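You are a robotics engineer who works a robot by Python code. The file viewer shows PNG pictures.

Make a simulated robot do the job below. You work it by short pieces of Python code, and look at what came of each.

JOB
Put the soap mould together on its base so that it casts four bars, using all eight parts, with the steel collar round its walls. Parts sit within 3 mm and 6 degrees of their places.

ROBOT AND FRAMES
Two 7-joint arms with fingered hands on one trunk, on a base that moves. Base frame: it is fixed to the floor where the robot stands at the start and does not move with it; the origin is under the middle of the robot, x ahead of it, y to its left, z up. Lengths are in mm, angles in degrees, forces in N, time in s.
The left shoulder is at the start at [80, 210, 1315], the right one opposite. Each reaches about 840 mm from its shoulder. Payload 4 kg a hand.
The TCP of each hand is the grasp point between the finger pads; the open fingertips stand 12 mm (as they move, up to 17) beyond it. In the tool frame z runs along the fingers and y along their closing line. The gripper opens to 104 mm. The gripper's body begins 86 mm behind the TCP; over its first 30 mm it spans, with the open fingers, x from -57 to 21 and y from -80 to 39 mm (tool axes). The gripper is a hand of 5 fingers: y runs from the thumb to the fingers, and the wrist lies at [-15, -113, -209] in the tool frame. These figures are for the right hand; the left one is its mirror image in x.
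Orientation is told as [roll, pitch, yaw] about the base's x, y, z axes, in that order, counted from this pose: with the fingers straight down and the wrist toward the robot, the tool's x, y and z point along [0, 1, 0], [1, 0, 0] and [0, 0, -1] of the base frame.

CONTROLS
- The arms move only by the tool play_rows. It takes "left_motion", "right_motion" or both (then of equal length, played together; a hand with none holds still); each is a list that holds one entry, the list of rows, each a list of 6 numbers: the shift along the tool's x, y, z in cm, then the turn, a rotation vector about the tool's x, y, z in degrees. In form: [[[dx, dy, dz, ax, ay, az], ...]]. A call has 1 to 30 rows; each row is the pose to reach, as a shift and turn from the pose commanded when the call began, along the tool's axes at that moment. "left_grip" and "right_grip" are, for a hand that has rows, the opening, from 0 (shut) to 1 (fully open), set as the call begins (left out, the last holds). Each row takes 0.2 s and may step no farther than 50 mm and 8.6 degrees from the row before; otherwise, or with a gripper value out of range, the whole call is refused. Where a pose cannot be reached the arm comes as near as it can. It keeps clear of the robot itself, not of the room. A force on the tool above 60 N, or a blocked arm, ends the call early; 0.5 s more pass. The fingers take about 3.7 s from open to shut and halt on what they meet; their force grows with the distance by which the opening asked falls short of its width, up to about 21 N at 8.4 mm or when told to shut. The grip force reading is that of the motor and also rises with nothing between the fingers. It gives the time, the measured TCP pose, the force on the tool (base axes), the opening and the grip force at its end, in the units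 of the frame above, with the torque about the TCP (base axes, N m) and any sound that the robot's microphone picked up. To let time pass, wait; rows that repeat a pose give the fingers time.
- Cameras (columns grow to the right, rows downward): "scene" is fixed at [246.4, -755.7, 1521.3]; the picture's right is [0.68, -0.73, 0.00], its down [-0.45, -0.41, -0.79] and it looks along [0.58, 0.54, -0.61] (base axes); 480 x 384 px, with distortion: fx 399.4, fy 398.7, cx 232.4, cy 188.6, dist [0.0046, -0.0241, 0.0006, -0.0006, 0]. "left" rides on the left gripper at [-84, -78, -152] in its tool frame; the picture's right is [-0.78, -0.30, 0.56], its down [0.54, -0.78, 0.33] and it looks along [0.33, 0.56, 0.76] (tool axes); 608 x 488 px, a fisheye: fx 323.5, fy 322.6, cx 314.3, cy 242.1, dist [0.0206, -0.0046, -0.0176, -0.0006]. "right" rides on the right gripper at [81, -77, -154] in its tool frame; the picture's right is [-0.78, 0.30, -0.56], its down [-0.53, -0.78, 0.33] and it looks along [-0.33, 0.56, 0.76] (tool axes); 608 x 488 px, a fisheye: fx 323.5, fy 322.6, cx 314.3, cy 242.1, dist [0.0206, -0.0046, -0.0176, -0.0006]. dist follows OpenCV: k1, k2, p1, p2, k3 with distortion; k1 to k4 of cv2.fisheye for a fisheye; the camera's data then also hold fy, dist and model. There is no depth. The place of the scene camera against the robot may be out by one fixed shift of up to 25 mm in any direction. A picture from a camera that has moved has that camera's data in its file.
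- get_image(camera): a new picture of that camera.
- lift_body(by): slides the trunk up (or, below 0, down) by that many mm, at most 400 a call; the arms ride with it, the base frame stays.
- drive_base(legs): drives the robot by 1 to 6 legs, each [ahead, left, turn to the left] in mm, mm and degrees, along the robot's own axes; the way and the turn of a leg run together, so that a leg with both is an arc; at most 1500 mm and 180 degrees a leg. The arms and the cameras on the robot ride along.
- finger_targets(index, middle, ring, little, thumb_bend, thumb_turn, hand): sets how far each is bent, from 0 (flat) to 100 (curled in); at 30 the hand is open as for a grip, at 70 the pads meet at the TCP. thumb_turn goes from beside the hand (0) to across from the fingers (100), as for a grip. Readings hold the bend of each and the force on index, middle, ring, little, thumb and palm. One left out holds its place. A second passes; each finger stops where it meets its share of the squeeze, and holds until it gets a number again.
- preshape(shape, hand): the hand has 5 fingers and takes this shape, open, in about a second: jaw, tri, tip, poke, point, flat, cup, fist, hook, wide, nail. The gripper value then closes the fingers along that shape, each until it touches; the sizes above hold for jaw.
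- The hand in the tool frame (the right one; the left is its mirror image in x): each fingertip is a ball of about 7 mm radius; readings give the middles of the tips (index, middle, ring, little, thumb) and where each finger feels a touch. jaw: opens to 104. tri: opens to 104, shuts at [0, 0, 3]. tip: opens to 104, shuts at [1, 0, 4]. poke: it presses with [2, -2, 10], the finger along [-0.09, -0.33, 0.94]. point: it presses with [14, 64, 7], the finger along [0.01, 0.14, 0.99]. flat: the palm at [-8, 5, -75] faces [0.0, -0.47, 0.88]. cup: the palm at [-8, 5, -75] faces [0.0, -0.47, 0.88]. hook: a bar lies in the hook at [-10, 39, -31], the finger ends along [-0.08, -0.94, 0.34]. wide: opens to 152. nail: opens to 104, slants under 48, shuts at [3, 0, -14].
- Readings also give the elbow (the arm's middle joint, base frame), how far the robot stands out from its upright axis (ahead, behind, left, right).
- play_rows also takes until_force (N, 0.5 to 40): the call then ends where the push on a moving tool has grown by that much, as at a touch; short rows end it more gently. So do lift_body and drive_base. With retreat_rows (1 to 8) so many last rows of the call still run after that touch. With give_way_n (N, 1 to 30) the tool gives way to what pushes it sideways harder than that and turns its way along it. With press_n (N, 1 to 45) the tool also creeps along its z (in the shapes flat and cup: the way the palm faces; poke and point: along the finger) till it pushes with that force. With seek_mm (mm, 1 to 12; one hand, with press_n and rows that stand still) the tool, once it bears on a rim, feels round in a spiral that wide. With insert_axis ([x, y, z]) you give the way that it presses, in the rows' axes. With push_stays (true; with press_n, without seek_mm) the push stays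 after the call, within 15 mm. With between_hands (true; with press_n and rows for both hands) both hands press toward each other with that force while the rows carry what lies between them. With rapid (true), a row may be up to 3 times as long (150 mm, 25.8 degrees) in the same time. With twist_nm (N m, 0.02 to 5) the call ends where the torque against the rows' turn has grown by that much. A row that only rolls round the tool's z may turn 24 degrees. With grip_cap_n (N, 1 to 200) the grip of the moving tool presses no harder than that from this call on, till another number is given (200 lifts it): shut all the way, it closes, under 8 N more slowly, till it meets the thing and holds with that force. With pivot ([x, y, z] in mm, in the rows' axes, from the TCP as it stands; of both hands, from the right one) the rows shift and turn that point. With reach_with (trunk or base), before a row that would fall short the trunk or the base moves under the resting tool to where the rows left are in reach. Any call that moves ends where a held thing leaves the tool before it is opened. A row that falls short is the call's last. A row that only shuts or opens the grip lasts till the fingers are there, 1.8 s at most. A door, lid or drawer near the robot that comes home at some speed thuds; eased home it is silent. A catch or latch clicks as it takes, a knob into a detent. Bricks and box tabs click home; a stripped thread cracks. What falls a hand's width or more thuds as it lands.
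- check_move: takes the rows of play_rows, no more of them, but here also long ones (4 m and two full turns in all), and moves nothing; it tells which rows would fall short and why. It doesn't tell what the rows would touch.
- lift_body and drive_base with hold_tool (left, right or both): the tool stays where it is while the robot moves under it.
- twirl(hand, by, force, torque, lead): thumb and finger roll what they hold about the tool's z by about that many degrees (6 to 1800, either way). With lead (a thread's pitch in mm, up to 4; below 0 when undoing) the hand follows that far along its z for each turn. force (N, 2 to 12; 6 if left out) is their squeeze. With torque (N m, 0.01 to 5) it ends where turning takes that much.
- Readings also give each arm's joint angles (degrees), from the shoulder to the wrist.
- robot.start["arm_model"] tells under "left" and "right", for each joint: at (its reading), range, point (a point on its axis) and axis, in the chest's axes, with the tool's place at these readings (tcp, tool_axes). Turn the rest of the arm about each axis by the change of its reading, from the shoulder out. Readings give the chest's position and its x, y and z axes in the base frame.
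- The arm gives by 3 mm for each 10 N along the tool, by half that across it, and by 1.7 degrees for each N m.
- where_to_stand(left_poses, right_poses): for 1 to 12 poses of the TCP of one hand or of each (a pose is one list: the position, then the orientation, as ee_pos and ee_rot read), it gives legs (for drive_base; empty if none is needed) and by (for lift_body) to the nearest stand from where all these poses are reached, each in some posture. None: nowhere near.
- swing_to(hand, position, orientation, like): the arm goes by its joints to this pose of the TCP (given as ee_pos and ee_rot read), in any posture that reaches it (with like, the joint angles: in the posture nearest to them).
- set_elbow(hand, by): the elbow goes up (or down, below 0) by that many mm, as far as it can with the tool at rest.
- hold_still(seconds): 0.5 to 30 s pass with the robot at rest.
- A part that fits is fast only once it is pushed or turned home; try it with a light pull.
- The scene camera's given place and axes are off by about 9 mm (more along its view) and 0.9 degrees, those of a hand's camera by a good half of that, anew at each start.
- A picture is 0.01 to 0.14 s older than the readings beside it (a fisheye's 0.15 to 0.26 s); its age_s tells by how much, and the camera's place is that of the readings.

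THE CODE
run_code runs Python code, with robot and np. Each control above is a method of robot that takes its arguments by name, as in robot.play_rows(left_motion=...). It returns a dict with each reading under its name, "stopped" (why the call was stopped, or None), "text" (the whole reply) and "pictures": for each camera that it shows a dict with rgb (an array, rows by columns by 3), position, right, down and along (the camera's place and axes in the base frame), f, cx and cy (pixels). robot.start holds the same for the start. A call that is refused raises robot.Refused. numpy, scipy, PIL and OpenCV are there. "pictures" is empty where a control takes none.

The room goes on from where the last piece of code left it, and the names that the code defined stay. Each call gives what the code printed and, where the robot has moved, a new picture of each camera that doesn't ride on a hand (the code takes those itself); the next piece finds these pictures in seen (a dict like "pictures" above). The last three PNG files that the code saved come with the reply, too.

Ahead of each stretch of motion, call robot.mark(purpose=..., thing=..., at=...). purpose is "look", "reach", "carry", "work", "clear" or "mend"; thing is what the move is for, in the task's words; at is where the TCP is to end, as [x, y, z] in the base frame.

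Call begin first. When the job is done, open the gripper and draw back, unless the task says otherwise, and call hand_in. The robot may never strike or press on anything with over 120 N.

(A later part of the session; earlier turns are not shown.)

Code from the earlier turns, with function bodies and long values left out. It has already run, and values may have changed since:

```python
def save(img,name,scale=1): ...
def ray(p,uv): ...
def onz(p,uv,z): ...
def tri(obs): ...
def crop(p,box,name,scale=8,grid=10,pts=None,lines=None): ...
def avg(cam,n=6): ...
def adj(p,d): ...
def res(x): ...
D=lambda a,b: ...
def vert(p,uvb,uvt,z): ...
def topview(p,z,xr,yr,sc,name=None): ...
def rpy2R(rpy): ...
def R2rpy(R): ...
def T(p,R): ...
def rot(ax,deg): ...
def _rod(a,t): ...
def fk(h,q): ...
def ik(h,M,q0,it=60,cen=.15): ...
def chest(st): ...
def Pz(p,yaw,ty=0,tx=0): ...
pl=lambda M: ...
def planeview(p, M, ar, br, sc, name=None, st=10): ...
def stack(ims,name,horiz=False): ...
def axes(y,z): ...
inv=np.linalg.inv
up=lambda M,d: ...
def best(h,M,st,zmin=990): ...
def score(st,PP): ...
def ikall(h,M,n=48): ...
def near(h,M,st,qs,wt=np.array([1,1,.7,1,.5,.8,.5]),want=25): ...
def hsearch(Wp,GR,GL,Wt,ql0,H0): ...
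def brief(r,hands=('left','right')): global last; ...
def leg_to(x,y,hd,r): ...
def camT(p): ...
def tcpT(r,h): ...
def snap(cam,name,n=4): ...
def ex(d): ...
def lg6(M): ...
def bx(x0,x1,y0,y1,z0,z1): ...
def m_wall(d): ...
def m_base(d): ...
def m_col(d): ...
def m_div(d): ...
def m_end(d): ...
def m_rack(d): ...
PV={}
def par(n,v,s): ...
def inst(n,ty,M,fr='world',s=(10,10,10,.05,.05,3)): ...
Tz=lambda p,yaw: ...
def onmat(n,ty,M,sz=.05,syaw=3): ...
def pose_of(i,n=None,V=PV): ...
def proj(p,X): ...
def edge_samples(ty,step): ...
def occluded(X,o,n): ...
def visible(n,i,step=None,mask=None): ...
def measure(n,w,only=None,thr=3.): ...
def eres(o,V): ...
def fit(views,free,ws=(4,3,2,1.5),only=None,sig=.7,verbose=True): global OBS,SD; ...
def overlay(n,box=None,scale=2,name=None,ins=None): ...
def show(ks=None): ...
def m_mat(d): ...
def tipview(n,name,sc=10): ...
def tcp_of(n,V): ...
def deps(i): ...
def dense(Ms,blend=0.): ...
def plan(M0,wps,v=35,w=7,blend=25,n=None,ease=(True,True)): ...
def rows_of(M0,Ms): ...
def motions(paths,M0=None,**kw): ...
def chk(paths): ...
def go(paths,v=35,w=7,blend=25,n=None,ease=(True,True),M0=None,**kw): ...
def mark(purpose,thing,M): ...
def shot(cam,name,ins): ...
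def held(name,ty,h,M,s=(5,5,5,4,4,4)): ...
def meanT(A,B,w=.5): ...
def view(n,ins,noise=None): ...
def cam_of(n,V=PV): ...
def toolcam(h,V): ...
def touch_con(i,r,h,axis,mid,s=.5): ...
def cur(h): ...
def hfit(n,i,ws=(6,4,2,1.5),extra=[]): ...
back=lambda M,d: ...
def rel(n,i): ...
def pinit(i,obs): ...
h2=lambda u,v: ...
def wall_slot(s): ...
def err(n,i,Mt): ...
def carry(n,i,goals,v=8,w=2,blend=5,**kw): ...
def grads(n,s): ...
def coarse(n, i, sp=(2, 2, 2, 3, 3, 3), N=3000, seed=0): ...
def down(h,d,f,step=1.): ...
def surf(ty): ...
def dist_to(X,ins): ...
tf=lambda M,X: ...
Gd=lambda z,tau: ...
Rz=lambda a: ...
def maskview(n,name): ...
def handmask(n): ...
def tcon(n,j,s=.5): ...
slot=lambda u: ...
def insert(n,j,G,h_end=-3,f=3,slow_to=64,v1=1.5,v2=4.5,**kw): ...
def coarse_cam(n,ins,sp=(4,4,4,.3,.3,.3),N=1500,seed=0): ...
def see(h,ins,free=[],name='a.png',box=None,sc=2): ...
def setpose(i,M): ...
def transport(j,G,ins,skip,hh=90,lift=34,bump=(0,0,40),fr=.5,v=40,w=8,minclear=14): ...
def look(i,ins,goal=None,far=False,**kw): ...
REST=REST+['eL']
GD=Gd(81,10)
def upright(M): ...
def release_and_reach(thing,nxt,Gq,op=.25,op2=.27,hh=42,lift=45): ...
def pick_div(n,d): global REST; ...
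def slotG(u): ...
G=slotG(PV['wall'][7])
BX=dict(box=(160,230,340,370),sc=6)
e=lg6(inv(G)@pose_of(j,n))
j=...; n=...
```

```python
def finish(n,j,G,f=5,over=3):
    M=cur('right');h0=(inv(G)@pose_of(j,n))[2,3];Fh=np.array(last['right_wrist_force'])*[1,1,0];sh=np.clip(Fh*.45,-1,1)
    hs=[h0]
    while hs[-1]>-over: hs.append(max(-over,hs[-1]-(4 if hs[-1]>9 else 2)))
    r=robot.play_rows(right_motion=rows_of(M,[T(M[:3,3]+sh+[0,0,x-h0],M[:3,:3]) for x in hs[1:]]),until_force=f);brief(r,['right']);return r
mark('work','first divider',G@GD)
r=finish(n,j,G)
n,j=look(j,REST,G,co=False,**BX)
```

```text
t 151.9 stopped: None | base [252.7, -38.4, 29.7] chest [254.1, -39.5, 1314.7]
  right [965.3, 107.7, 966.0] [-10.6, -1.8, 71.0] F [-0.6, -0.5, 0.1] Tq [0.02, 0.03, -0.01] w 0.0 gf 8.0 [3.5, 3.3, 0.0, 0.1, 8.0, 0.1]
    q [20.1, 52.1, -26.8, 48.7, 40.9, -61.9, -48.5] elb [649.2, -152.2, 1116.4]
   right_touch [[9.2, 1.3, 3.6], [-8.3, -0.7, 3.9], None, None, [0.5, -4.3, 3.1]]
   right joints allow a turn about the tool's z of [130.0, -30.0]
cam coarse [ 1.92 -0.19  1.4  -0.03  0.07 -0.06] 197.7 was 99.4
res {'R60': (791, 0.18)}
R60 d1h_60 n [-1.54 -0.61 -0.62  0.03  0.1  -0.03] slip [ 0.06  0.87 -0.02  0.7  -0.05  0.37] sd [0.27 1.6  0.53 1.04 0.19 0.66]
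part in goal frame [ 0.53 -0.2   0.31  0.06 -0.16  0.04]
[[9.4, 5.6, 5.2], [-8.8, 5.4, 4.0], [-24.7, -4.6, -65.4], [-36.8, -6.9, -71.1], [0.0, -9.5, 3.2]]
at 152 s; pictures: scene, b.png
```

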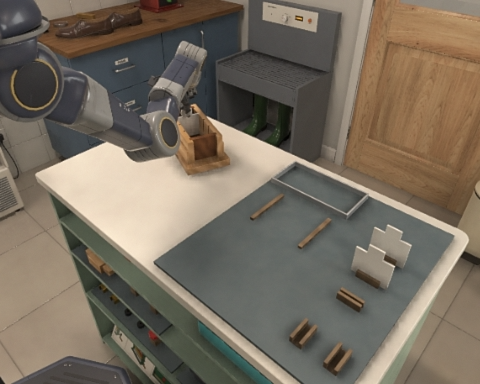

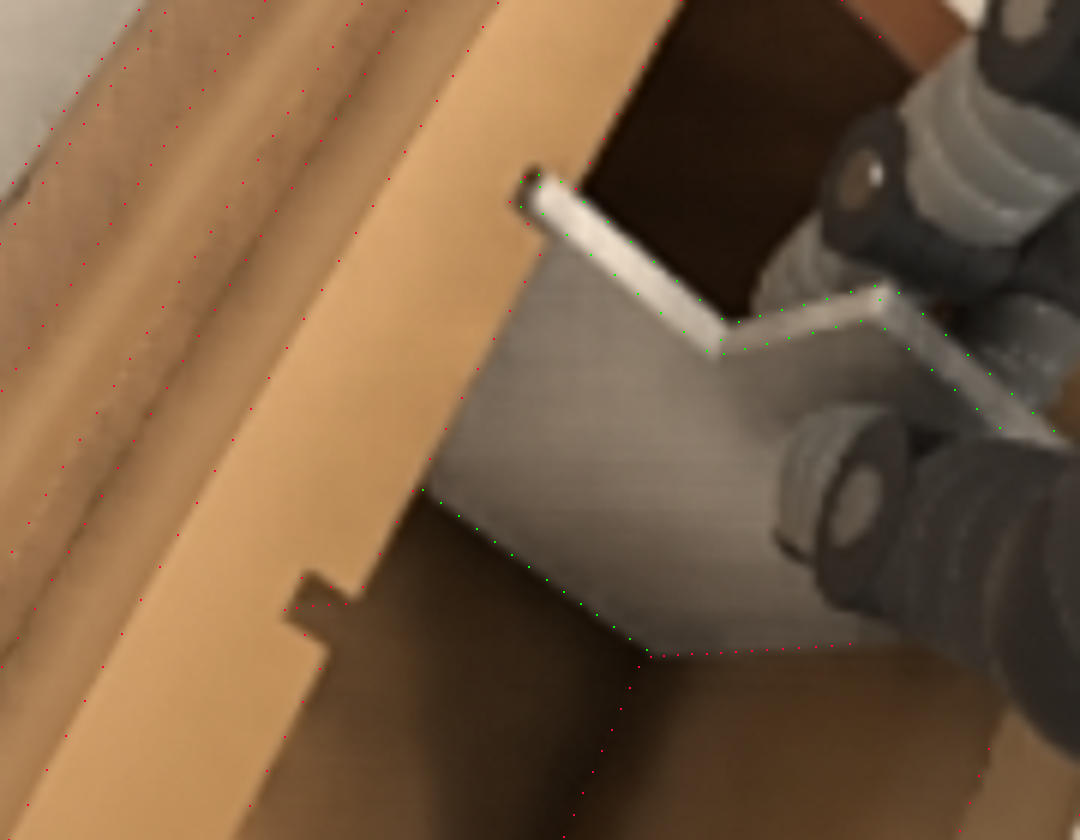

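```python
inst('vL','div',Tz([0,PV['wall'][7],0],90),'base',(.7,.7,1.5,.1,1,.7));REST=REST+['vL']
def above(d):
    M=upright(pose_of(d));M[0,3]+=2.2;return M@GD
r=release_and_reach('first divider','second divider',above('d2'),op=.2,op2=.26)
n=see('right',REST,['p_d2'])
assert np.abs(pose_of('d2')[:2,3]-[832.8,-578.3]).max()<2.5
n,j=pick_div(n,'d2')
```

```text
t 153.4 stopped: None | base [252.7, -38.4, 29.7] chest [254.3, -39.2, 1314.7]
  right [965.5, 107.9, 965.9] [-10.6, -1.8, 71.0] F [0.0, -0.6, 0.1] Tq [-0.01, -0.02, 0.0] w 20.9 gf 0.0 [0.1, 0.1, 0.1, 0.1, 0.0, 0.1]
    q [20.1, 52.1, -26.8, 48.7, 40.9, -61.9, -48.5] elb [649.2, -152.2, 1116.4]
   left_mean force [0.13, 0.16, 0.2]
   right_mean force [-0.04, -0.16, 0.46]
   right joints allow a turn about the tool's z of [130.0, -30.0]
rows 20
t 158.5 stopped: None | base [252.7, -38.4, 29.7] chest [254.1, -40.7, 1316.1]
  right [836.1, -579.7, 992.0] [-10.0, 0.1, -0.1] F [0.3, -0.2, -0.2] Tq [0.0, -0.02, 0.02] w 26.2 gf 0.0 [0.0, 0.1, 0.0, 0.1, 0.0, 0.1]
    q [83.6, 44.9, -3.2, 63.4, 25.2, -77.4, -52.9] elb [543.5, -339.9, 1089.1]
   right joints allow a turn about the tool's z of [150.0, -60.0]
  off right [-0.71  3.46  2.07  0.03 -0.06 -0.15]
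cam coarse [-1.86 -0.4   0.63  0.09  0.01 -0.07] 246.8 was 187.0
res {'R61': (748, 0.15)}
n_R61 [ 1.86  0.44 -0.33 -0.09  0.13  0.05] sd 
p_d2 [ 832.7 -578.3  871.1] [-0.03 -2.18 -0.4 ] sd [0.25 0.22 0.1  0.05 0.18 0.21]
[ 6.87 -2.6  39.52  0.1  -0.07  0.32]
rows 5
t 159.9 stopped: None | base [252.7, -38.4, 29.7] chest [254.1, -40.7, 1316.1]
  right [831.8, -578.0, 952.8] [-9.8, 0.0, -0.5] F [-0.3, 1.0, -0.4] Tq [0.01, 0.0, -0.02] w 26.2 gf 0.0 [0.0, 0.1, 0.0, 0.0, 0.0, 0.0]
    q [83.4, 41.8, -2.9, 60.8, 25.3, -72.1, -54.9] elb [537.4, -330.5, 1078.0]
   right joints allow a turn about the tool's z of [150.0, -50.0]
  off right [ 1.21 -0.51 -0.7  -0.06  0.24  0.17]
t 161.6 stopped: None | base [252.7, -38.4, 29.7] chest [254.1, -40.7, 1316.1]
  right [831.3, -577.7, 952.6] [-9.8, 0.0, -0.5] F [-0.1, -0.1, 0.9] Tq [0.0, -0.01, -0.01] w 0.1 gf 7.9 [4.6, 3.5, 0.1, 0.0, 7.9, 0.0]
    q [83.5, 41.7, -2.9, 61.0, 25.3, -72.1, -54.9] elb [535.3, -329.8, 1078.9]
   left_mean force [0.15, -0.03, 0.1]
   right_mean force [0.03, 0.18, 0.05]
   right_touch [[7.9, -1.7, 5.1], [-8.6, 0.1, 3.7], None, None, [0.3, -5.1, 1.5]]
   right joints allow a turn about the tool's z of [150.0, -50.0]
coarse [-2.43 -1.22  0.67 -2.73 -1.52  0.26] 43.5 was 18.4
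cam coarse [-0.22 -1.12  0.18  0.01  0.16  0.06] 194.8 was 171.9
res {'R62': (692, 0.16)}
R62 d2h_62 n [ 2.16  1.73 -0.57  0.03  0.02 -0.03] slip [ 2.26 -4.42  0.58 -1.61 -2.74  0.17] sd [0.28 0.4  0.61 0.32 0.2  0.24]
[[7.3, 4.2, 4.3], [-9.1, 3.8, 4.8], [-25.2, -7.8, -60.2], [-36.4, -6.8, -66.1], [0.5, -10.1, 2.8]]
at 162 s; pictures: scene, a.png, b.png
```

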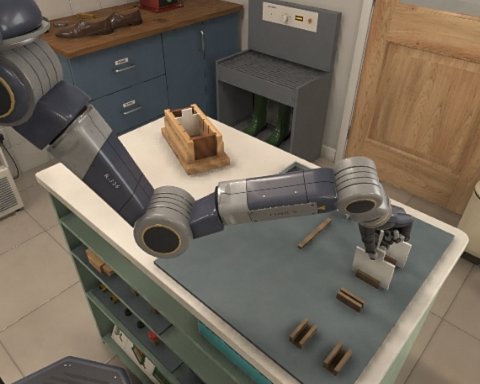

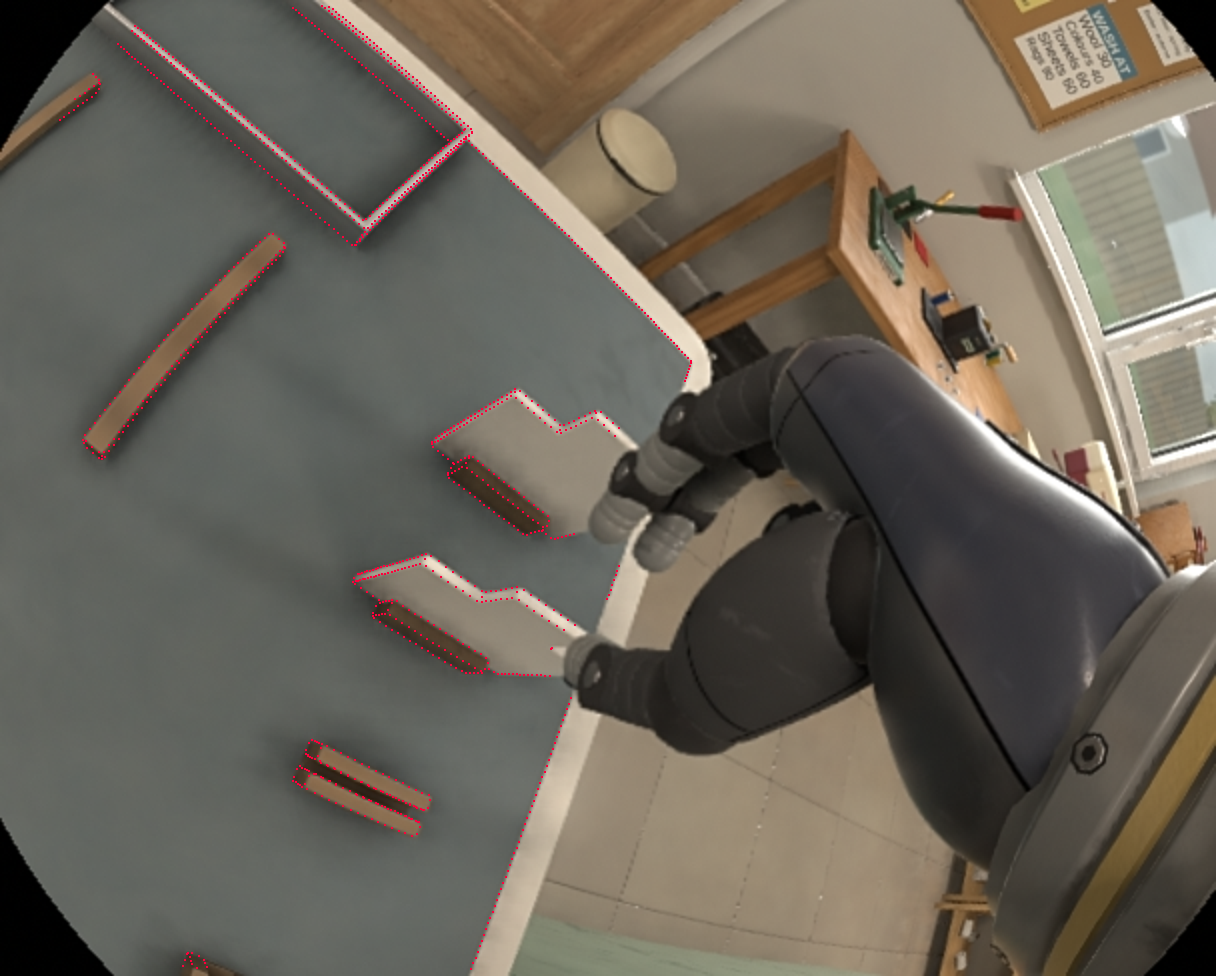

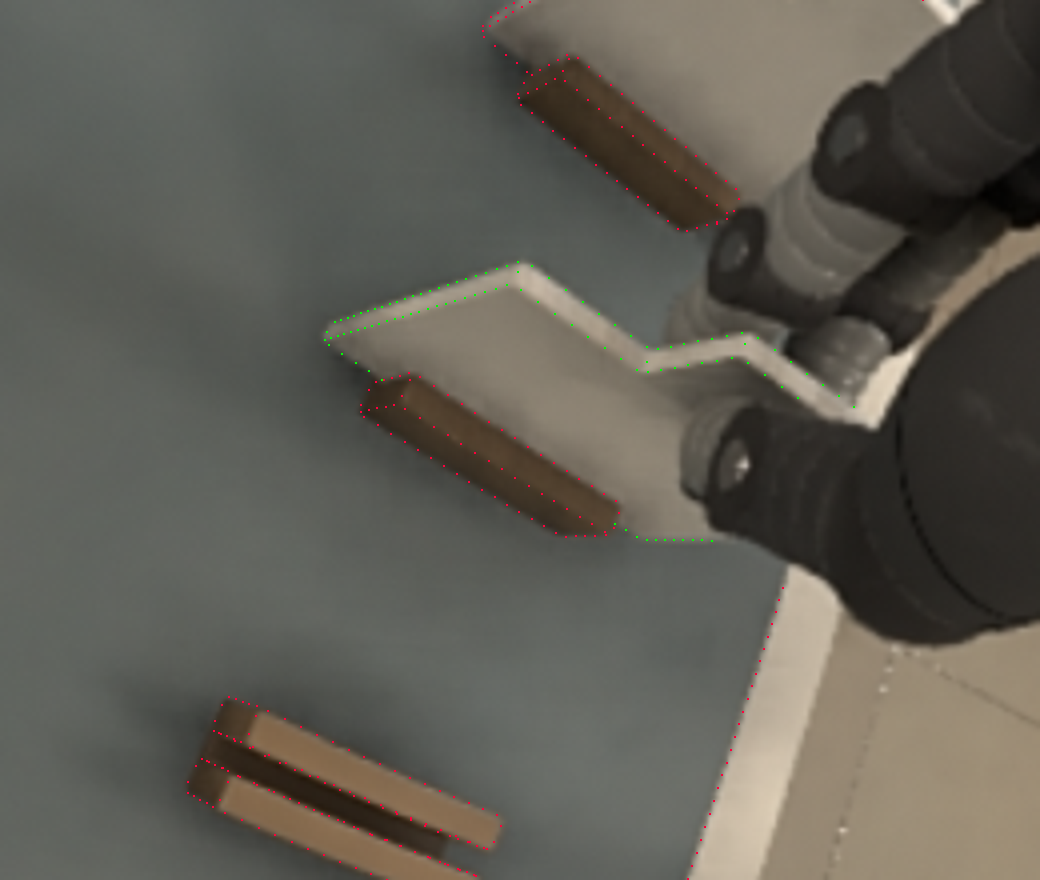

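```python
FREE=meanT(T([0,-2.3,0],np.eye(3))@inv(GD),pose_of('d1h_56'),.4)
held('d2h_f','div','right',FREE)
G=slotG(0);mark('carry','second divider',G@GD)
r=transport('d2h_f',G,REST,['mat','rd2'],hh=90,bump=(-10,0,40))
n,j=look('d2h_f',REST,G,far=True,box=(100,130,400,430),sp=(1,1,1,3,3,3),extra=['p_vL'],name='a.png');print('vL',PV['p_vL'].round(2))
```

```text
[59, 59, 66, 60, 53, 59, 68, 78, 86, 95, 102, 107, 104, 87, 57, 28, 22, 21, 21, 20]
20 every row is in reach
t 166.1 stopped: None | base [252.7, -38.4, 29.7] chest [254.8, -39.9, 1315.0]
  right [947.4, 65.0, 1056.1] [-10.0, -0.2, 68.5] F [-0.6, 0.5, 0.4] Tq [0.03, 0.01, 0.0] w 0.1 gf 8.5 [3.9, 3.8, 0.0, 0.1, 7.8, 0.0]
    q [25.9, 53.5, -26.1, 66.2, 38.5, -79.4, -39.6] elb [658.6, -176.3, 1122.0]
   right_touch [[9.2, -1.3, 4.0], [-8.6, -0.4, 4.1], None, None, [-0.1, -5.6, 3.2]]
   right joints allow a turn about the tool's z of [150.0, -60.0]
coarse [-1.84 -0.57  0.2   3.04 -0.74 -2.5 ] 60.8 was 6.5
cam coarse [-0.44  0.96 -0.89 -0.04  0.05  0.07] 256.5 was 221.2
res {'R63': (971, 0.17)}
R63 d2h_63 n [ 0.37 -1.11  1.06  0.08  0.02 -0.13] slip [-5.51 -3.16  0.75 -0.92  3.54  1.94] sd [0.21 0.34 0.5  0.24 0.13 0.22]
part in goal frame [-9.78 -0.55 88.55 -0.82  3.99  2.11]
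[[9.4, 3.8, 3.7], [-8.9, 4.5, 3.6], [-25.7, -4.5, -66.0], [-35.9, -6.8, -69.8], [-0.1, -10.0, 2.1]]
vL [-0.1   0.13 -0.61 -0.   -0.32 -0.13]
at 166 s; pictures: scene, a.png
```

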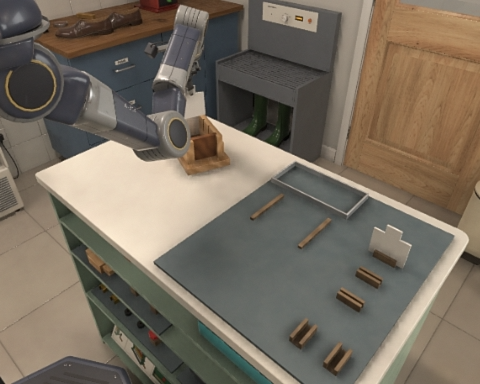

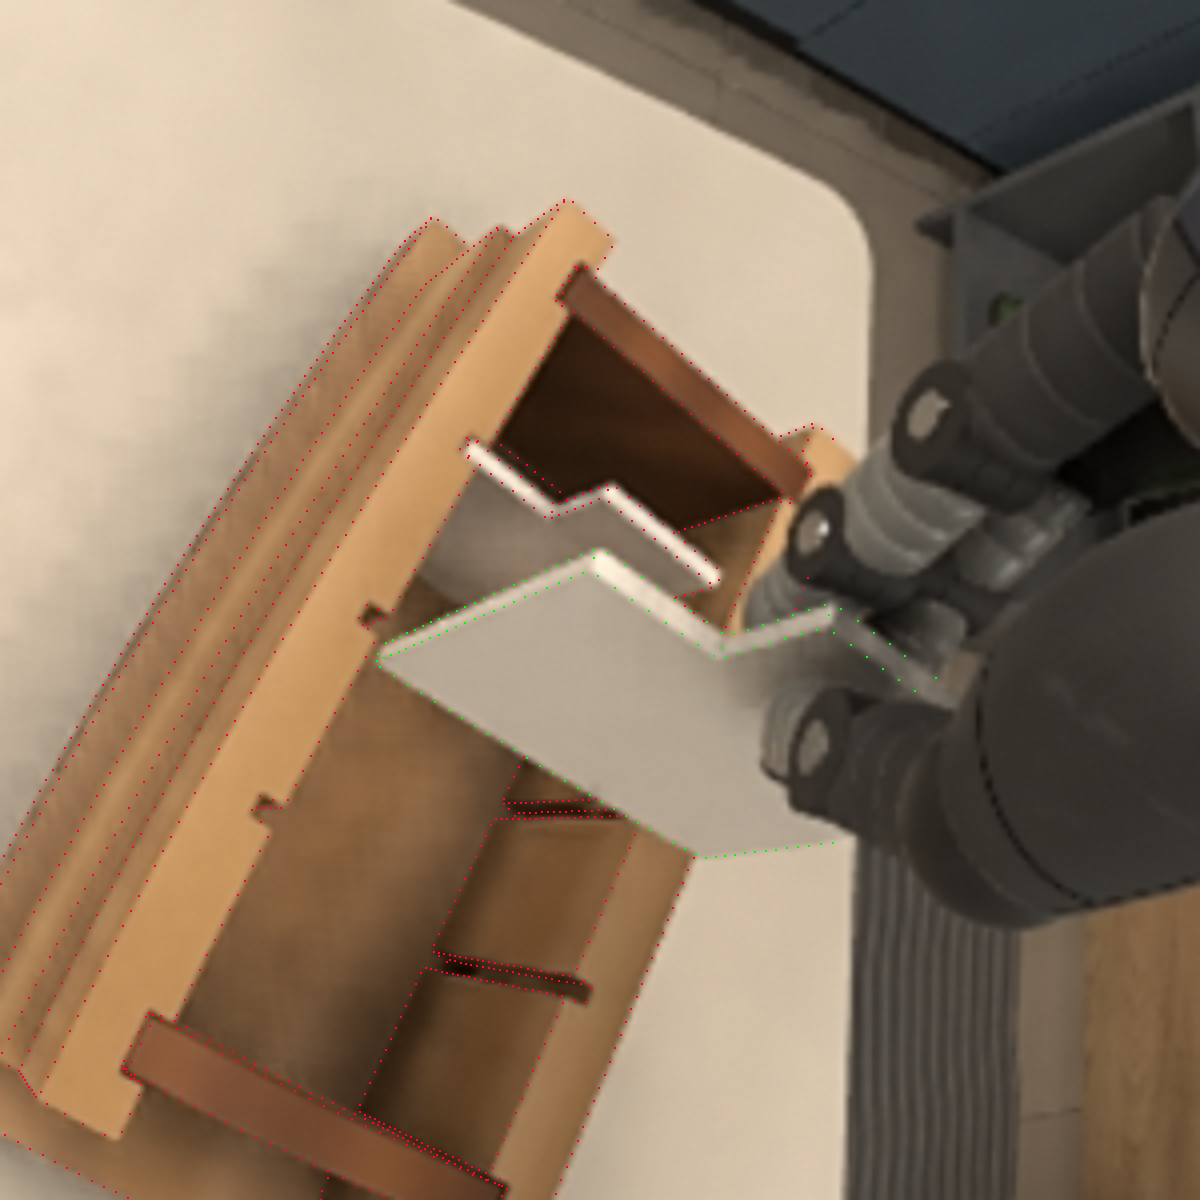

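```python
def place_div(n,j,G):
    r=carry(n,j,[up(G@T([.8,0,0],np.eye(3)),72)],v=6)
    n,j=look(j,REST,G,name='a.png',**BX);e=lg6(inv(G)@pose_of(j,n))
    if not(abs(e[0])<.8 and abs(e[1])<1 and np.abs(e[3:]).max()<.8):
        r=carry(n,j,[up(G,min(e[2],71.5))],v=3)
        n,j=look(j,REST,G,name='a.png',**BX);e=lg6(inv(G)@pose_of(j,n))
    if np.abs(e[:2]).max()<1.2 and np.abs(e[3:]).max()<1.2:
        r=insert(n,j,G,h_end=-3.5,f=4)
        n,j=look(j,REST,G,**BX)
    return n,j
n,j=place_div(n,j,G)
```

```text
rows 5 [ 0.19  0.5   1.6  -3.58  0.7   2.77]
t 167.7 stopped: None | base [252.7, -38.4, 29.7] chest [254.9, -40.0, 1315.0]
  right [951.0, 69.0, 1038.0] [-9.2, -4.2, 66.7] F [-0.7, 0.5, -0.1] Tq [-0.01, -0.02, 0.01] w 0.1 gf 8.1 [4.6, 3.9, 0.0, 0.0, 8.5, 0.0]
    q [26.3, 50.0, -24.7, 66.4, 39.2, -74.2, -40.3] elb [643.1, -175.9, 1108.3]
   right_touch [[9.0, -1.0, 4.1], [-9.7, 0.5, 4.2], None, None, [-0.2, -5.0, 2.5]]
   right joints allow a turn about the tool's z of [150.0, -60.0]
coarse [-0.64  0.63  1.63  0.04  0.83 -0.16] 65.2 was 63.6
cam coarse [ 0.27 -0.54  0.35  0.26  0.01 -0.14] 262.0 was 230.6
res {'R64': (1110, 0.17)}
R64 d2h_64 n [ 0.15 -0.39  0.69 -0.05  0.01 -0.01] slip [ 0.1   0.85 -0.49  0.9   0.14  0.5 ] sd [0.21 0.32 0.48 0.23 0.13 0.2 ]
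part in goal frame [ 1.46 -0.47 71.04  0.95 -0.08  0.69]
[[9.4, 3.8, 3.7], [-8.9, 4.5, 3.6], [-25.7, -4.5, -66.0], [-35.9, -6.8, -69.8], [-0.1, -10.0, 2.1]]
rows 2 [ 0.17 -0.13 -0.04  0.17 -1.    0.6 ]
t 168.4 stopped: None | base [252.7, -38.4, 29.7] chest [254.8, -40.0, 1315.0]
  right [946.9, 69.4, 1039.1] [-10.4, -4.3, 66.1] F [-0.4, -0.3, -0.3] Tq [-0.04, 0.01, 0.02] w 0.1 gf 7.7 [4.6, 4.0, 0.0, 0.1, 8.5, 0.0]
    q [26.3, 48.9, -25.3, 68.5, 37.3, -74.0, -38.8] elb [640.6, -178.7, 1104.6]
   right_touch [[9.8, -1.9, 4.1], [-8.5, 0.3, 3.5], None, None, [0.3, -5.2, 2.9]]
   right joints allow a turn about the tool's z of [150.0, -70.0]
coarse [-0.19  0.2   0.72 -0.14 -0.16  0.25] 66.8 was 66.3
cam coarse [ 0.52 -0.27  1.06 -0.01 -0.1  -0.21] 267.6 was 250.1
res {'R65': (1085, 0.16)}
R65 d2h_65 n [-0.72 -0.37 -0.26 -0.14  0.33  0.16] slip [-0.02  0.06  0.01  0.05  0.01  0.01] sd [0.21 0.33 0.48 0.23 0.13 0.2 ]
part in goal frame [ 0.55  0.28 72.49  0.09 -0.19 -0.23]
[[9.4, 3.8, 3.7], [-8.9, 4.5, 3.6], [-25.7, -4.5, -66.0], [-35.9, -6.8, -69.8], [-0.1, -10.0, 2.1]]
rows 24 [-0.01 -0.03  0.03  0.14 -0.08 -0.26]
t 173.5 stopped: None | base [252.7, -38.4, 29.7] chest [254.4, -40.1, 1315.5]
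  right [947.6, 69.4, 965.2] [-10.4, -4.4, 66.0] F [-1.5, 0.7, 3.7] Tq [0.03, 0.0, -0.01] w 0.1 gf 8.3 [4.8, 4.1, 0.0, 0.0, 9.1, 0.1]
    q [25.9, 42.9, -25.5, 62.7, 37.0, -64.1, -44.6] elb [618.4, -181.6, 1080.9]
   right_touch [[7.8, -1.3, 3.7], [-9.0, -1.8, 3.5], None, None, [0.0, -5.6, 2.8]]
   right joints allow a turn about the tool's z of [140.0, -60.0]
coarse [ 0.17 -0.05  0.04  0.16  1.88 -0.65] 27.7 was 27.2
cam coarse [-0.44  0.23 -0.8  -0.14  0.2   0.06] 227.7 was 203.0
res {'R66': (843, 0.22)}
R66 d2h_66 n [-0.24 -0.59  0.38 -0.01  0.01  0.07] slip [-1.39  2.16  0.5   1.36  0.75 -0.01] sd [1.27 1.7  0.58 1.13 0.86 0.85]
part in goal frame [-0.84  2.46 -1.02  1.14  0.59 -0.17]
[[9.4, 3.8, 3.7], [-8.9, 4.5, 3.6], [-25.7, -4.5, -66.0], [-35.9, -6.8, -69.8], [-0.1, -10.0, 2.1]]
at 173 s; pictures: scene, a.png, b.png
```

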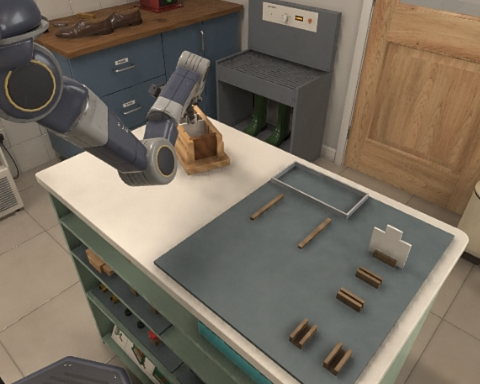

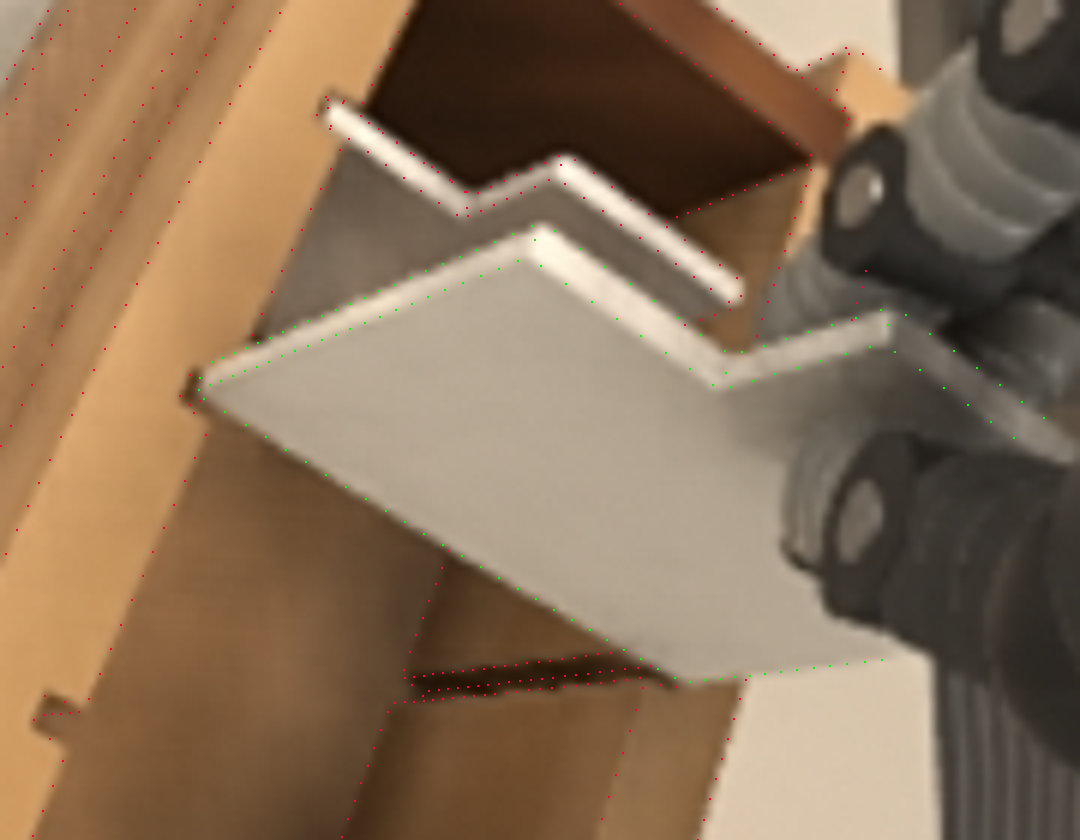

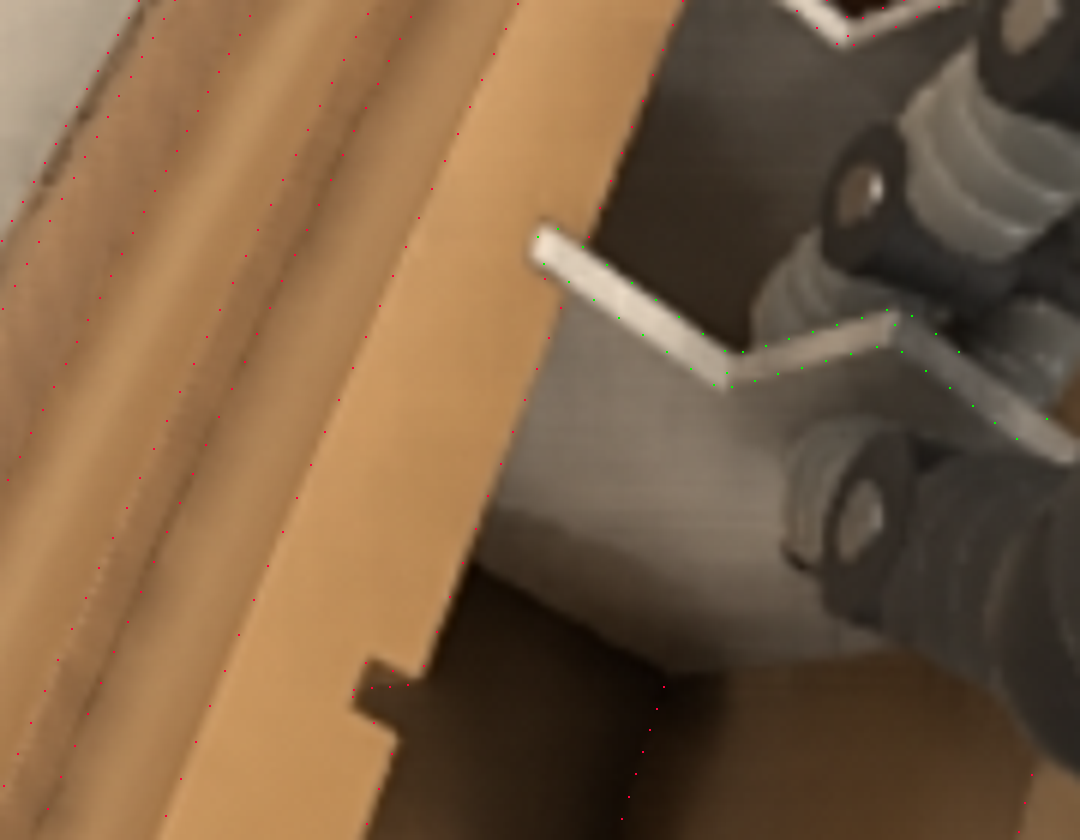

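```python
inst('vM','div',Tz([0,0,-.6],90),'base',(.7,.7,1.5,.1,1,.7));REST=REST+['vM']
r=release_and_reach('second divider','third divider',above('d3'),op=.19,op2=.24,lift=48)
n=see('right',REST,['p_d3'])
assert np.abs(pose_of('d3')[:2,3]-[907.2,-578.3]).max()<2.5
n,j=pick_div(n,'d3')
```

```text
t 175.0 stopped: None | base [252.7, -38.4, 29.7] chest [254.8, -40.5, 1315.4]
  right [947.7, 67.8, 963.0] [-10.4, -4.3, 65.9] F [-1.3, -1.6, 0.2] Tq [0.02, -0.05, 0.02] w 21.1 gf 0.1 [0.0, 2.5, 0.1, 0.0, 0.0, 0.0]
    q [25.9, 42.8, -25.5, 62.6, 37.0, -63.9, -44.7] elb [615.8, -177.5, 1084.8]
   left_mean force [-0.07, 0.04, 0.02]
   right_mean force [-0.09, -0.61, 1.06]
   right_touch [None, [-7.4, 41.0, -9.0], None, None, None]
   right joints allow a turn about the tool's z of [140.0, -60.0]
rows 19
t 179.3 stopped: None | base [252.7, -38.4, 29.7] chest [253.4, -41.4, 1314.8]
  right [908.9, -578.3, 996.5] [-9.8, 0.1, 0.1] F [0.3, -0.1, -0.6] Tq [-0.03, -0.02, -0.04] w 26.0 gf 0.1 [0.0, 0.0, 0.1, 0.0, 0.1, 0.0]
    q [77.3, 55.1, -4.5, 46.5, 23.8, -68.8, -49.3] elb [581.9, -358.1, 1127.3]
   right joints allow a turn about the tool's z of [120.0, -30.0]
  off right [-0.37  2.02 -2.25  0.05  0.09 -0.19]
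cam coarse [-3.41 -0.1   0.29  0.02  0.13  0.27] 257.2 was 180.5
res {'R67': (661, 0.16)}
n_R67 [ 3.32  0.02 -0.13 -0.06 -0.   -0.33] sd 
p_d3 [ 907.4 -578.7  871.1] [-0.04 -2.32 -0.26] sd [0.25 0.21 0.1  0.05 0.18 0.22]
[ 4.8  -0.83 43.7   0.04 -0.08  0.7 ]
rows 6
t 180.8 stopped: None | base [252.7, -38.4, 29.7] chest [253.6, -41.3, 1314.8]
  right [909.5, -582.4, 952.0] [-10.4, -0.2, -0.4] F [-0.2, 0.6, -0.1] Tq [-0.02, -0.04, 0.0] w 26.0 gf 0.0 [0.1, 0.0, 0.0, 0.0, 0.0, 0.1]
    q [77.1, 52.9, -3.9, 41.7, 24.4, -61.9, -52.1] elb [580.0, -350.8, 1117.6]
   right joints allow a turn about the tool's z of [110.0, -30.0]
  off right [-0.46  1.1   0.36 -0.2  -0.36 -0.13]
t 182.3 stopped: None | base [252.7, -38.4, 29.7] chest [253.7, -41.4, 1314.8]
  right [909.8, -582.5, 952.0] [-10.4, -0.2, -0.4] F [0.6, -0.6, 0.0] Tq [0.0, -0.03, 0.04] w 1.5 gf 8.0 [3.4, 2.0, 0.1, 0.1, 5.1, 0.1]
    q [77.1, 53.0, -3.9, 41.7, 24.3, -61.9, -52.1] elb [580.0, -350.8, 1117.6]
   left_mean force [0.12, -0.14, 0.13]
   right_mean force [-0.31, 0.12, 0.16]
   right_touch [[9.1, -1.7, 3.7], [-7.8, -0.4, 2.9], None, None, [0.0, -5.0, 2.0]]
   right joints allow a turn about the tool's z of [110.0, -30.0]
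coarse [ 0.85 -1.28  3.27 -2.36 -0.38 -0.19] 45.6 was 23.3
cam coarse [ 0.7  -0.05  2.01 -0.09 -0.04 -0.35] 185.3 was 151.1
res {'R68': (685, 0.16)}
R68 d3h_68 n [ 2.54 -0.11 -1.94 -0.09  0.11  0.03] slip [ 1.25  0.8  -1.57 -0.08 -2.28  0.97] sd [0.27 0.41 0.6  0.33 0.2  0.22]
[[9.0, 3.8, 4.4], [-8.5, 5.1, 2.5], [-24.6, -7.9, -57.2], [-35.5, -8.1, -62.9], [0.6, -11.1, 1.6]]
at 182 s; pictures: scene, a.png, b.png
```

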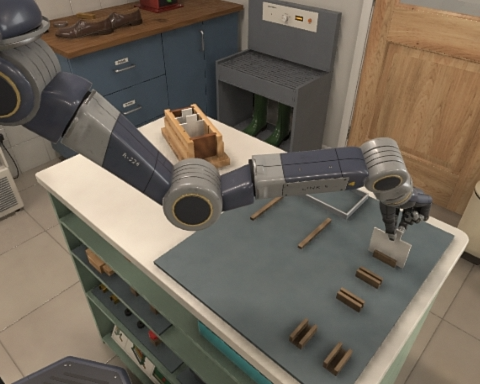

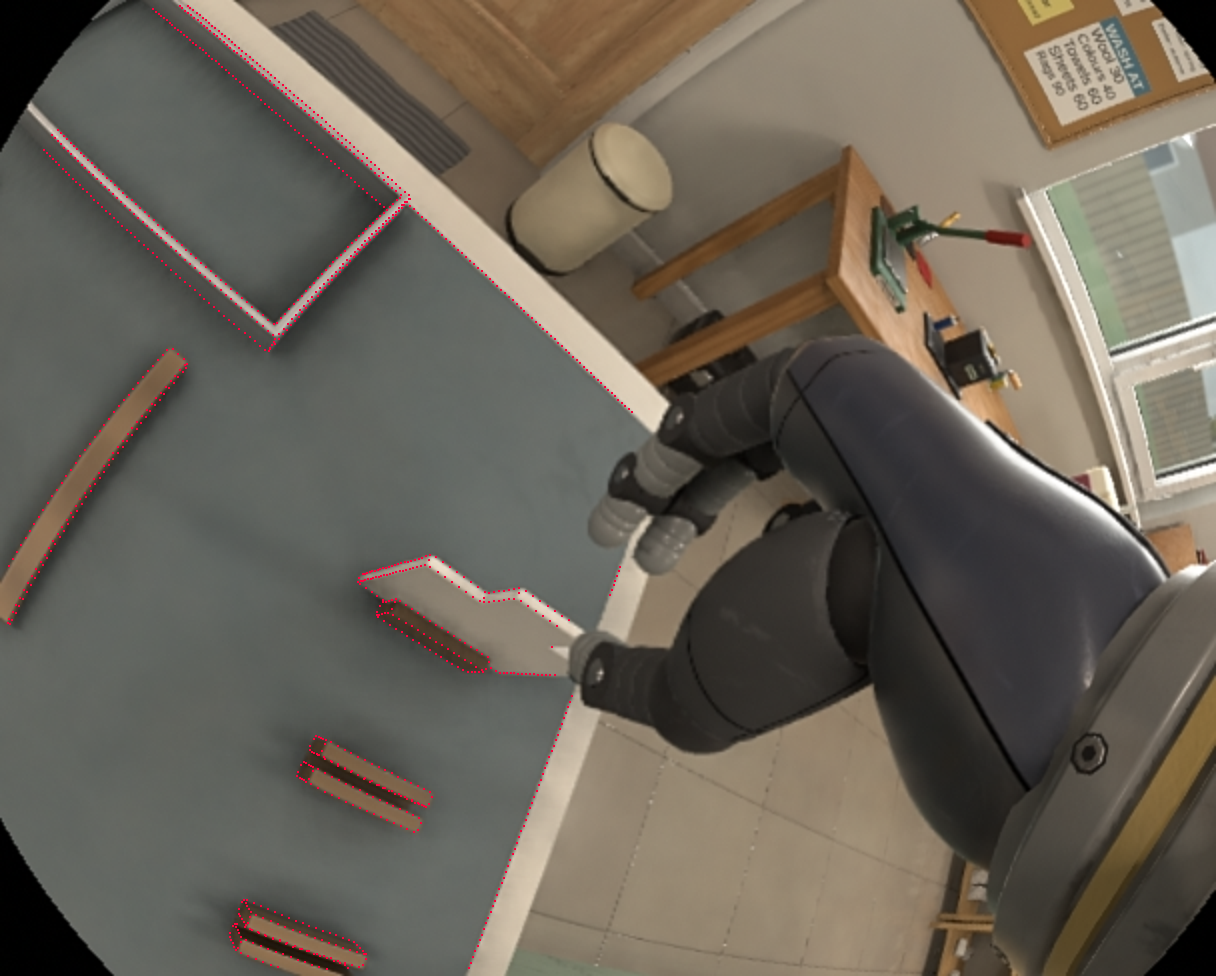

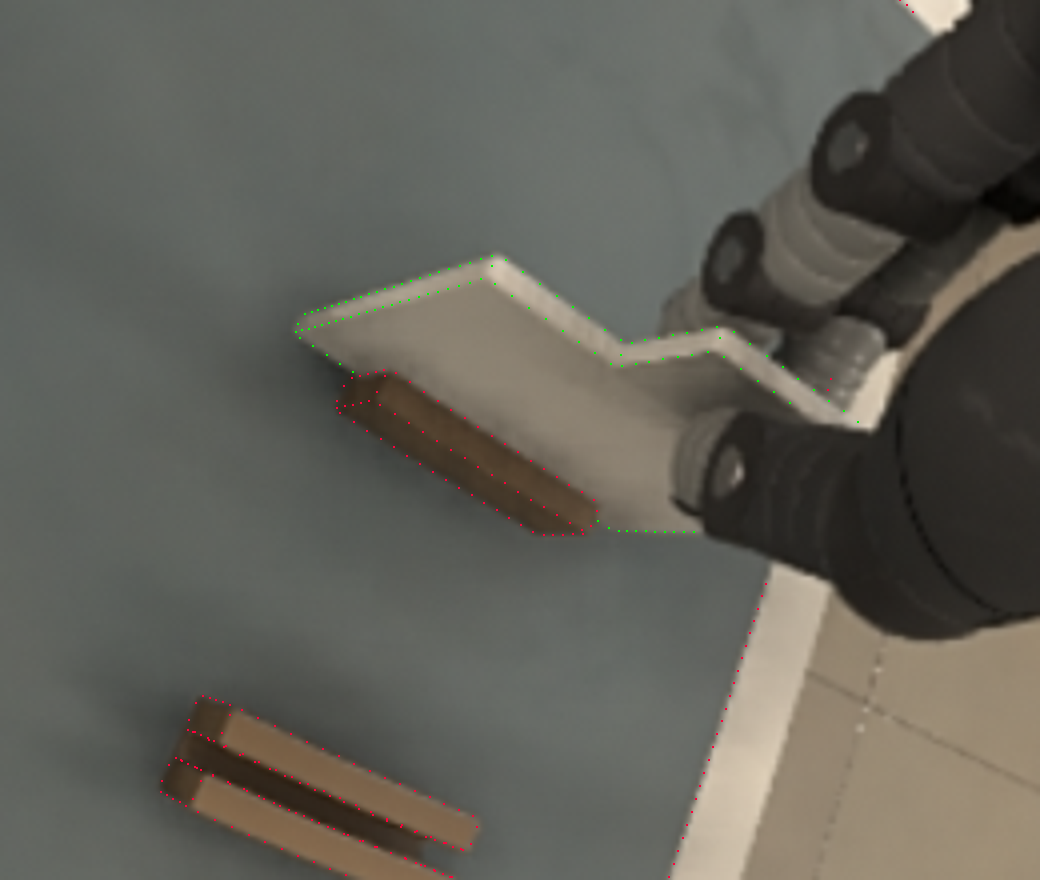

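```python
FREE=meanT(pose_of('d2h_63'),pose_of('d1h_56'));FREE=T([1.5,0,0],np.eye(3))@FREE
held('d3h_f','div','right',FREE)
G=slotG(-PV['wall'][7]);mark('carry','third divider',G@GD)
r=transport('d3h_f',G,REST,['mat','rd3'],hh=90,bump=(-10,0,40))
n,j=look('d3h_f',REST,G,far=True,box=(100,100,400,400),sp=(1,1,1,3,3,3),extra=['p_vL','p_vM'],name='a.png');print('vL',PV['p_vL'].round(2),'vM',PV['p_vM'].round(2))
```

```text
[59, 59, 64, 69, 55, 60, 70, 80, 89, 97, 100, 98, 97, 83, 54, 27, 21, 21, 20]
19 every row is in reach
t 187.4 stopped: None | base [252.7, -38.4, 29.7] chest [255.9, -39.2, 1315.4]
  right [931.0, 26.6, 1057.4] [-9.8, -2.9, 68.4] F [0.8, 0.0, -0.1] Tq [0.01, 0.03, -0.01] w 0.5 gf 8.7 [4.1, 3.4, 0.0, 0.0, 7.6, 0.0]
    q [31.2, 47.9, -23.6, 74.9, 40.0, -82.7, -42.6] elb [636.1, -192.9, 1099.3]
   right_touch [[8.7, -0.8, 3.8], [-8.4, 0.4, 3.4], None, None, [1.4, -3.9, 3.7]]
   right joints allow a turn about the tool's z of [180.0, -80.0]
coarse [ 1.37 -0.31  0.26  0.14  3.36 -6.48] 63.3 was 33.8
cam coarse [ 0.5   0.17 -0.4  -0.07 -0.13 -0.04] 257.1 was 251.1
res {'R69': (757, 0.18)}
R69 d3h_69 n [-0.24 -0.38  0.74 -0.05  0.04 -0.01] slip [-2.4   4.89 -0.95  3.02  1.7   6.64] sd [0.21 0.38 0.5  0.27 0.13 0.21]
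part in goal frame [-4.16  6.53 89.69  3.03  1.5   6.43]
[[9.0, 3.8, 4.4], [-9.0, 4.7, 4.2], [-25.6, -4.5, -65.8], [-37.3, -6.1, -70.8], [0.6, -10.3, 2.6]]
vL [-0.1   0.18 -0.74 -0.   -0.33 -0.09] vM [-0.03  0.34 -0.54 -0.01 -0.14 -0.01]
at 187 s; pictures: scene, a.png
```

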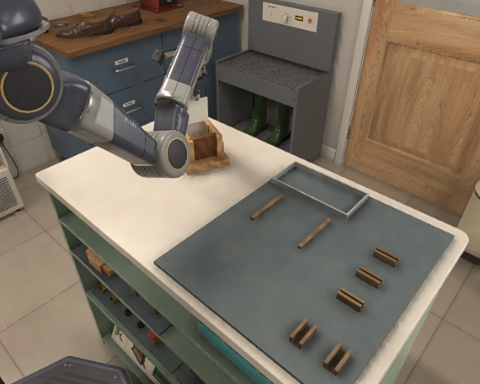

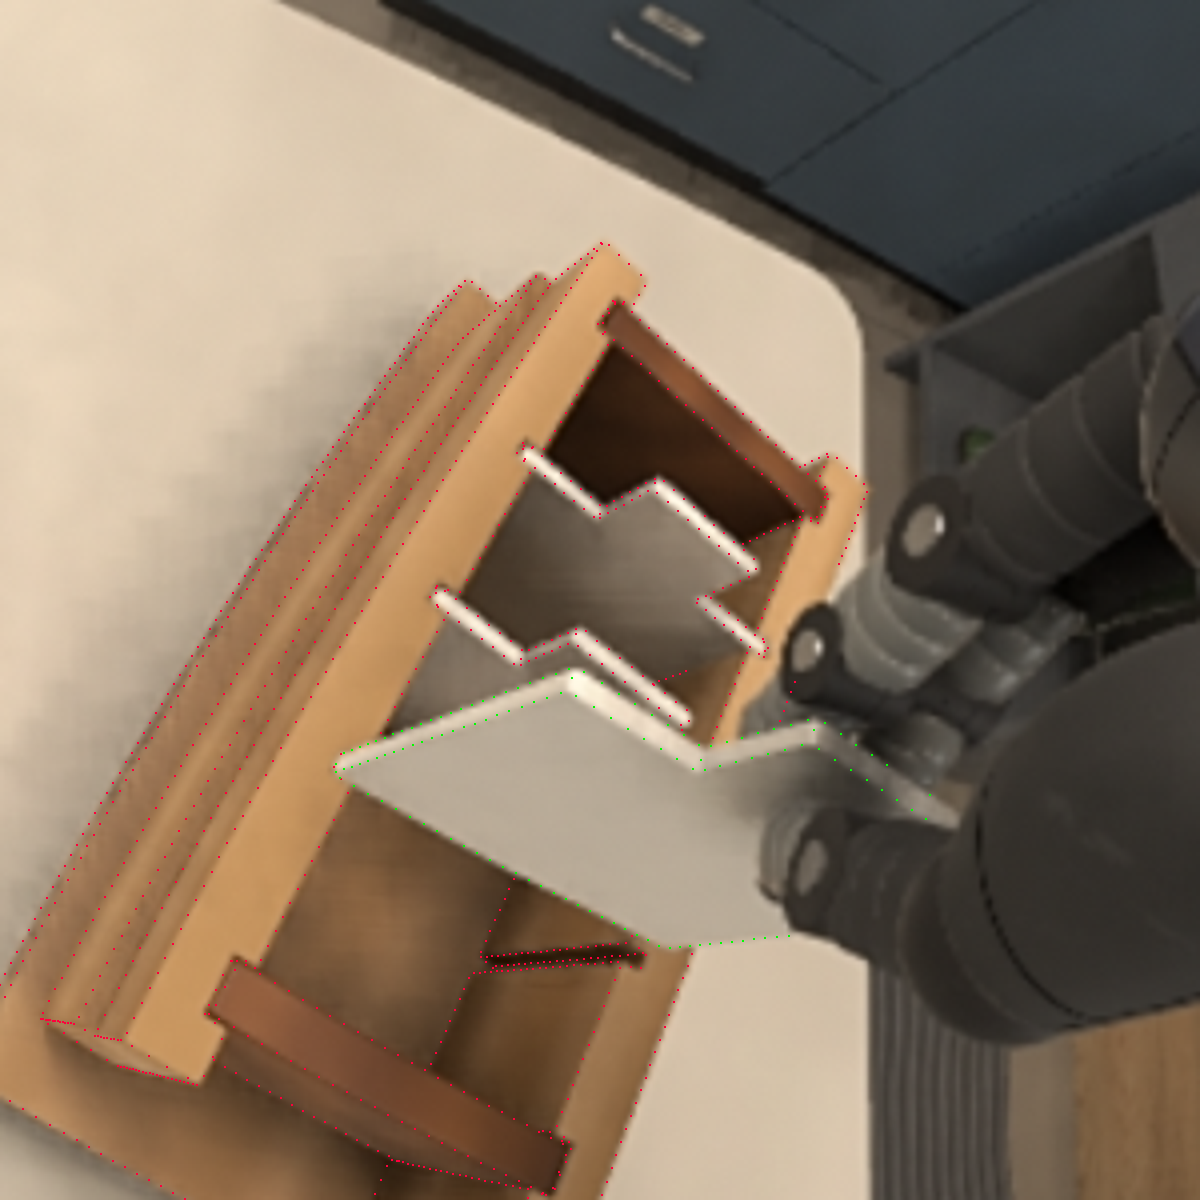

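```python
n,j=place_div(n,j,G)
```

```text
rows 6 [ 0.04  0.15  1.77 -0.34 -3.4   6.41]
t 188.9 stopped: None | base [252.7, -38.4, 29.7] chest [255.8, -39.1, 1315.4]
  right [935.2, 27.6, 1038.8] [-12.7, -4.4, 62.2] F [-0.4, 0.8, -0.7] Tq [-0.03, 0.02, 0.05] w 0.7 gf 8.1 [4.1, 3.3, 0.1, 0.0, 7.4, 0.0]
    q [30.7, 43.2, -24.6, 78.3, 33.1, -76.6, -37.6] elb [620.1, -194.1, 1084.7]
   right_touch [[9.0, -1.5, 3.6], [-9.4, 0.2, 3.0], None, None, [1.1, -5.0, 2.6]]
   right joints allow a turn about the tool's z of [180.0, -90.0]
coarse [ 0.14 -0.13 -0.41 -0.03 -1.93  2.8 ] 64.3 was 40.6
cam coarse [-0.09 -0.58  1.48 -0.03 -0.13  0.28] 276.6 was 237.7
res {'R70': (978, 0.2)}
R70 d3h_70 n [-0.62  0.27 -0.75 -0.06  0.42 -0.51] slip [ 0.43 -1.89  0.4  -1.65 -0.32 -2.83] sd [0.2  0.31 0.48 0.22 0.13 0.19]
part in goal frame [ 1.79 -2.93 72.84 -1.17 -0.16 -2.26]
[[9.0, 3.8, 4.4], [-9.0, 4.7, 4.2], [-25.6, -4.5, -65.8], [-37.3, -6.1, -70.8], [0.6, -10.3, 2.6]]
rows 3 [ 0.15 -0.17  0.09 -0.22  1.33 -2.17]
t 189.7 stopped: None | base [252.7, -38.4, 29.7] chest [255.9, -39.2, 1315.4]
  right [934.0, 27.1, 1038.0] [-11.7, -4.1, 64.3] F [-0.4, 0.9, 0.2] Tq [0.03, -0.03, 0.02] w 0.7 gf 7.8 [4.1, 3.4, 0.1, 0.0, 7.5, 0.0]
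    q [31.0, 43.8, -24.2, 77.0, 35.6, -77.6, -40.1] elb [621.1, -191.4, 1084.9]
   right_touch [[8.9, -1.1, 4.3], [-9.5, 0.6, 3.4], None, None, [1.4, -5.2, 3.3]]
   right joints allow a turn about the tool's z of [180.0, -90.0]
coarse [-0.1  -0.04  0.17 -0.18 -0.29  0.13] 64.8 was 64.5
cam coarse [ 1.52  0.12 -0.62  0.07  0.23 -0.24] 229.9 was 173.8
res {'R71': (970, 0.19)}
R71 d3h_71 n [-1.14  0.11 -0.22 -0.01 -0.26  0.62] slip [-0.06  0.04  0.14 -0.06 -0.01 -0.02] sd [0.21 0.32 0.49 0.23 0.13 0.19]
part in goal frame [-0.04 -1.87 71.02 -0.78 -0.06 -1.28]
[[9.0, 3.8, 4.4], [-9.0, 4.7, 4.2], [-25.6, -4.5, -65.8], [-37.3, -6.1, -70.8], [0.6, -10.3, 2.6]]
at 190 s; pictures: scene, a.png
```

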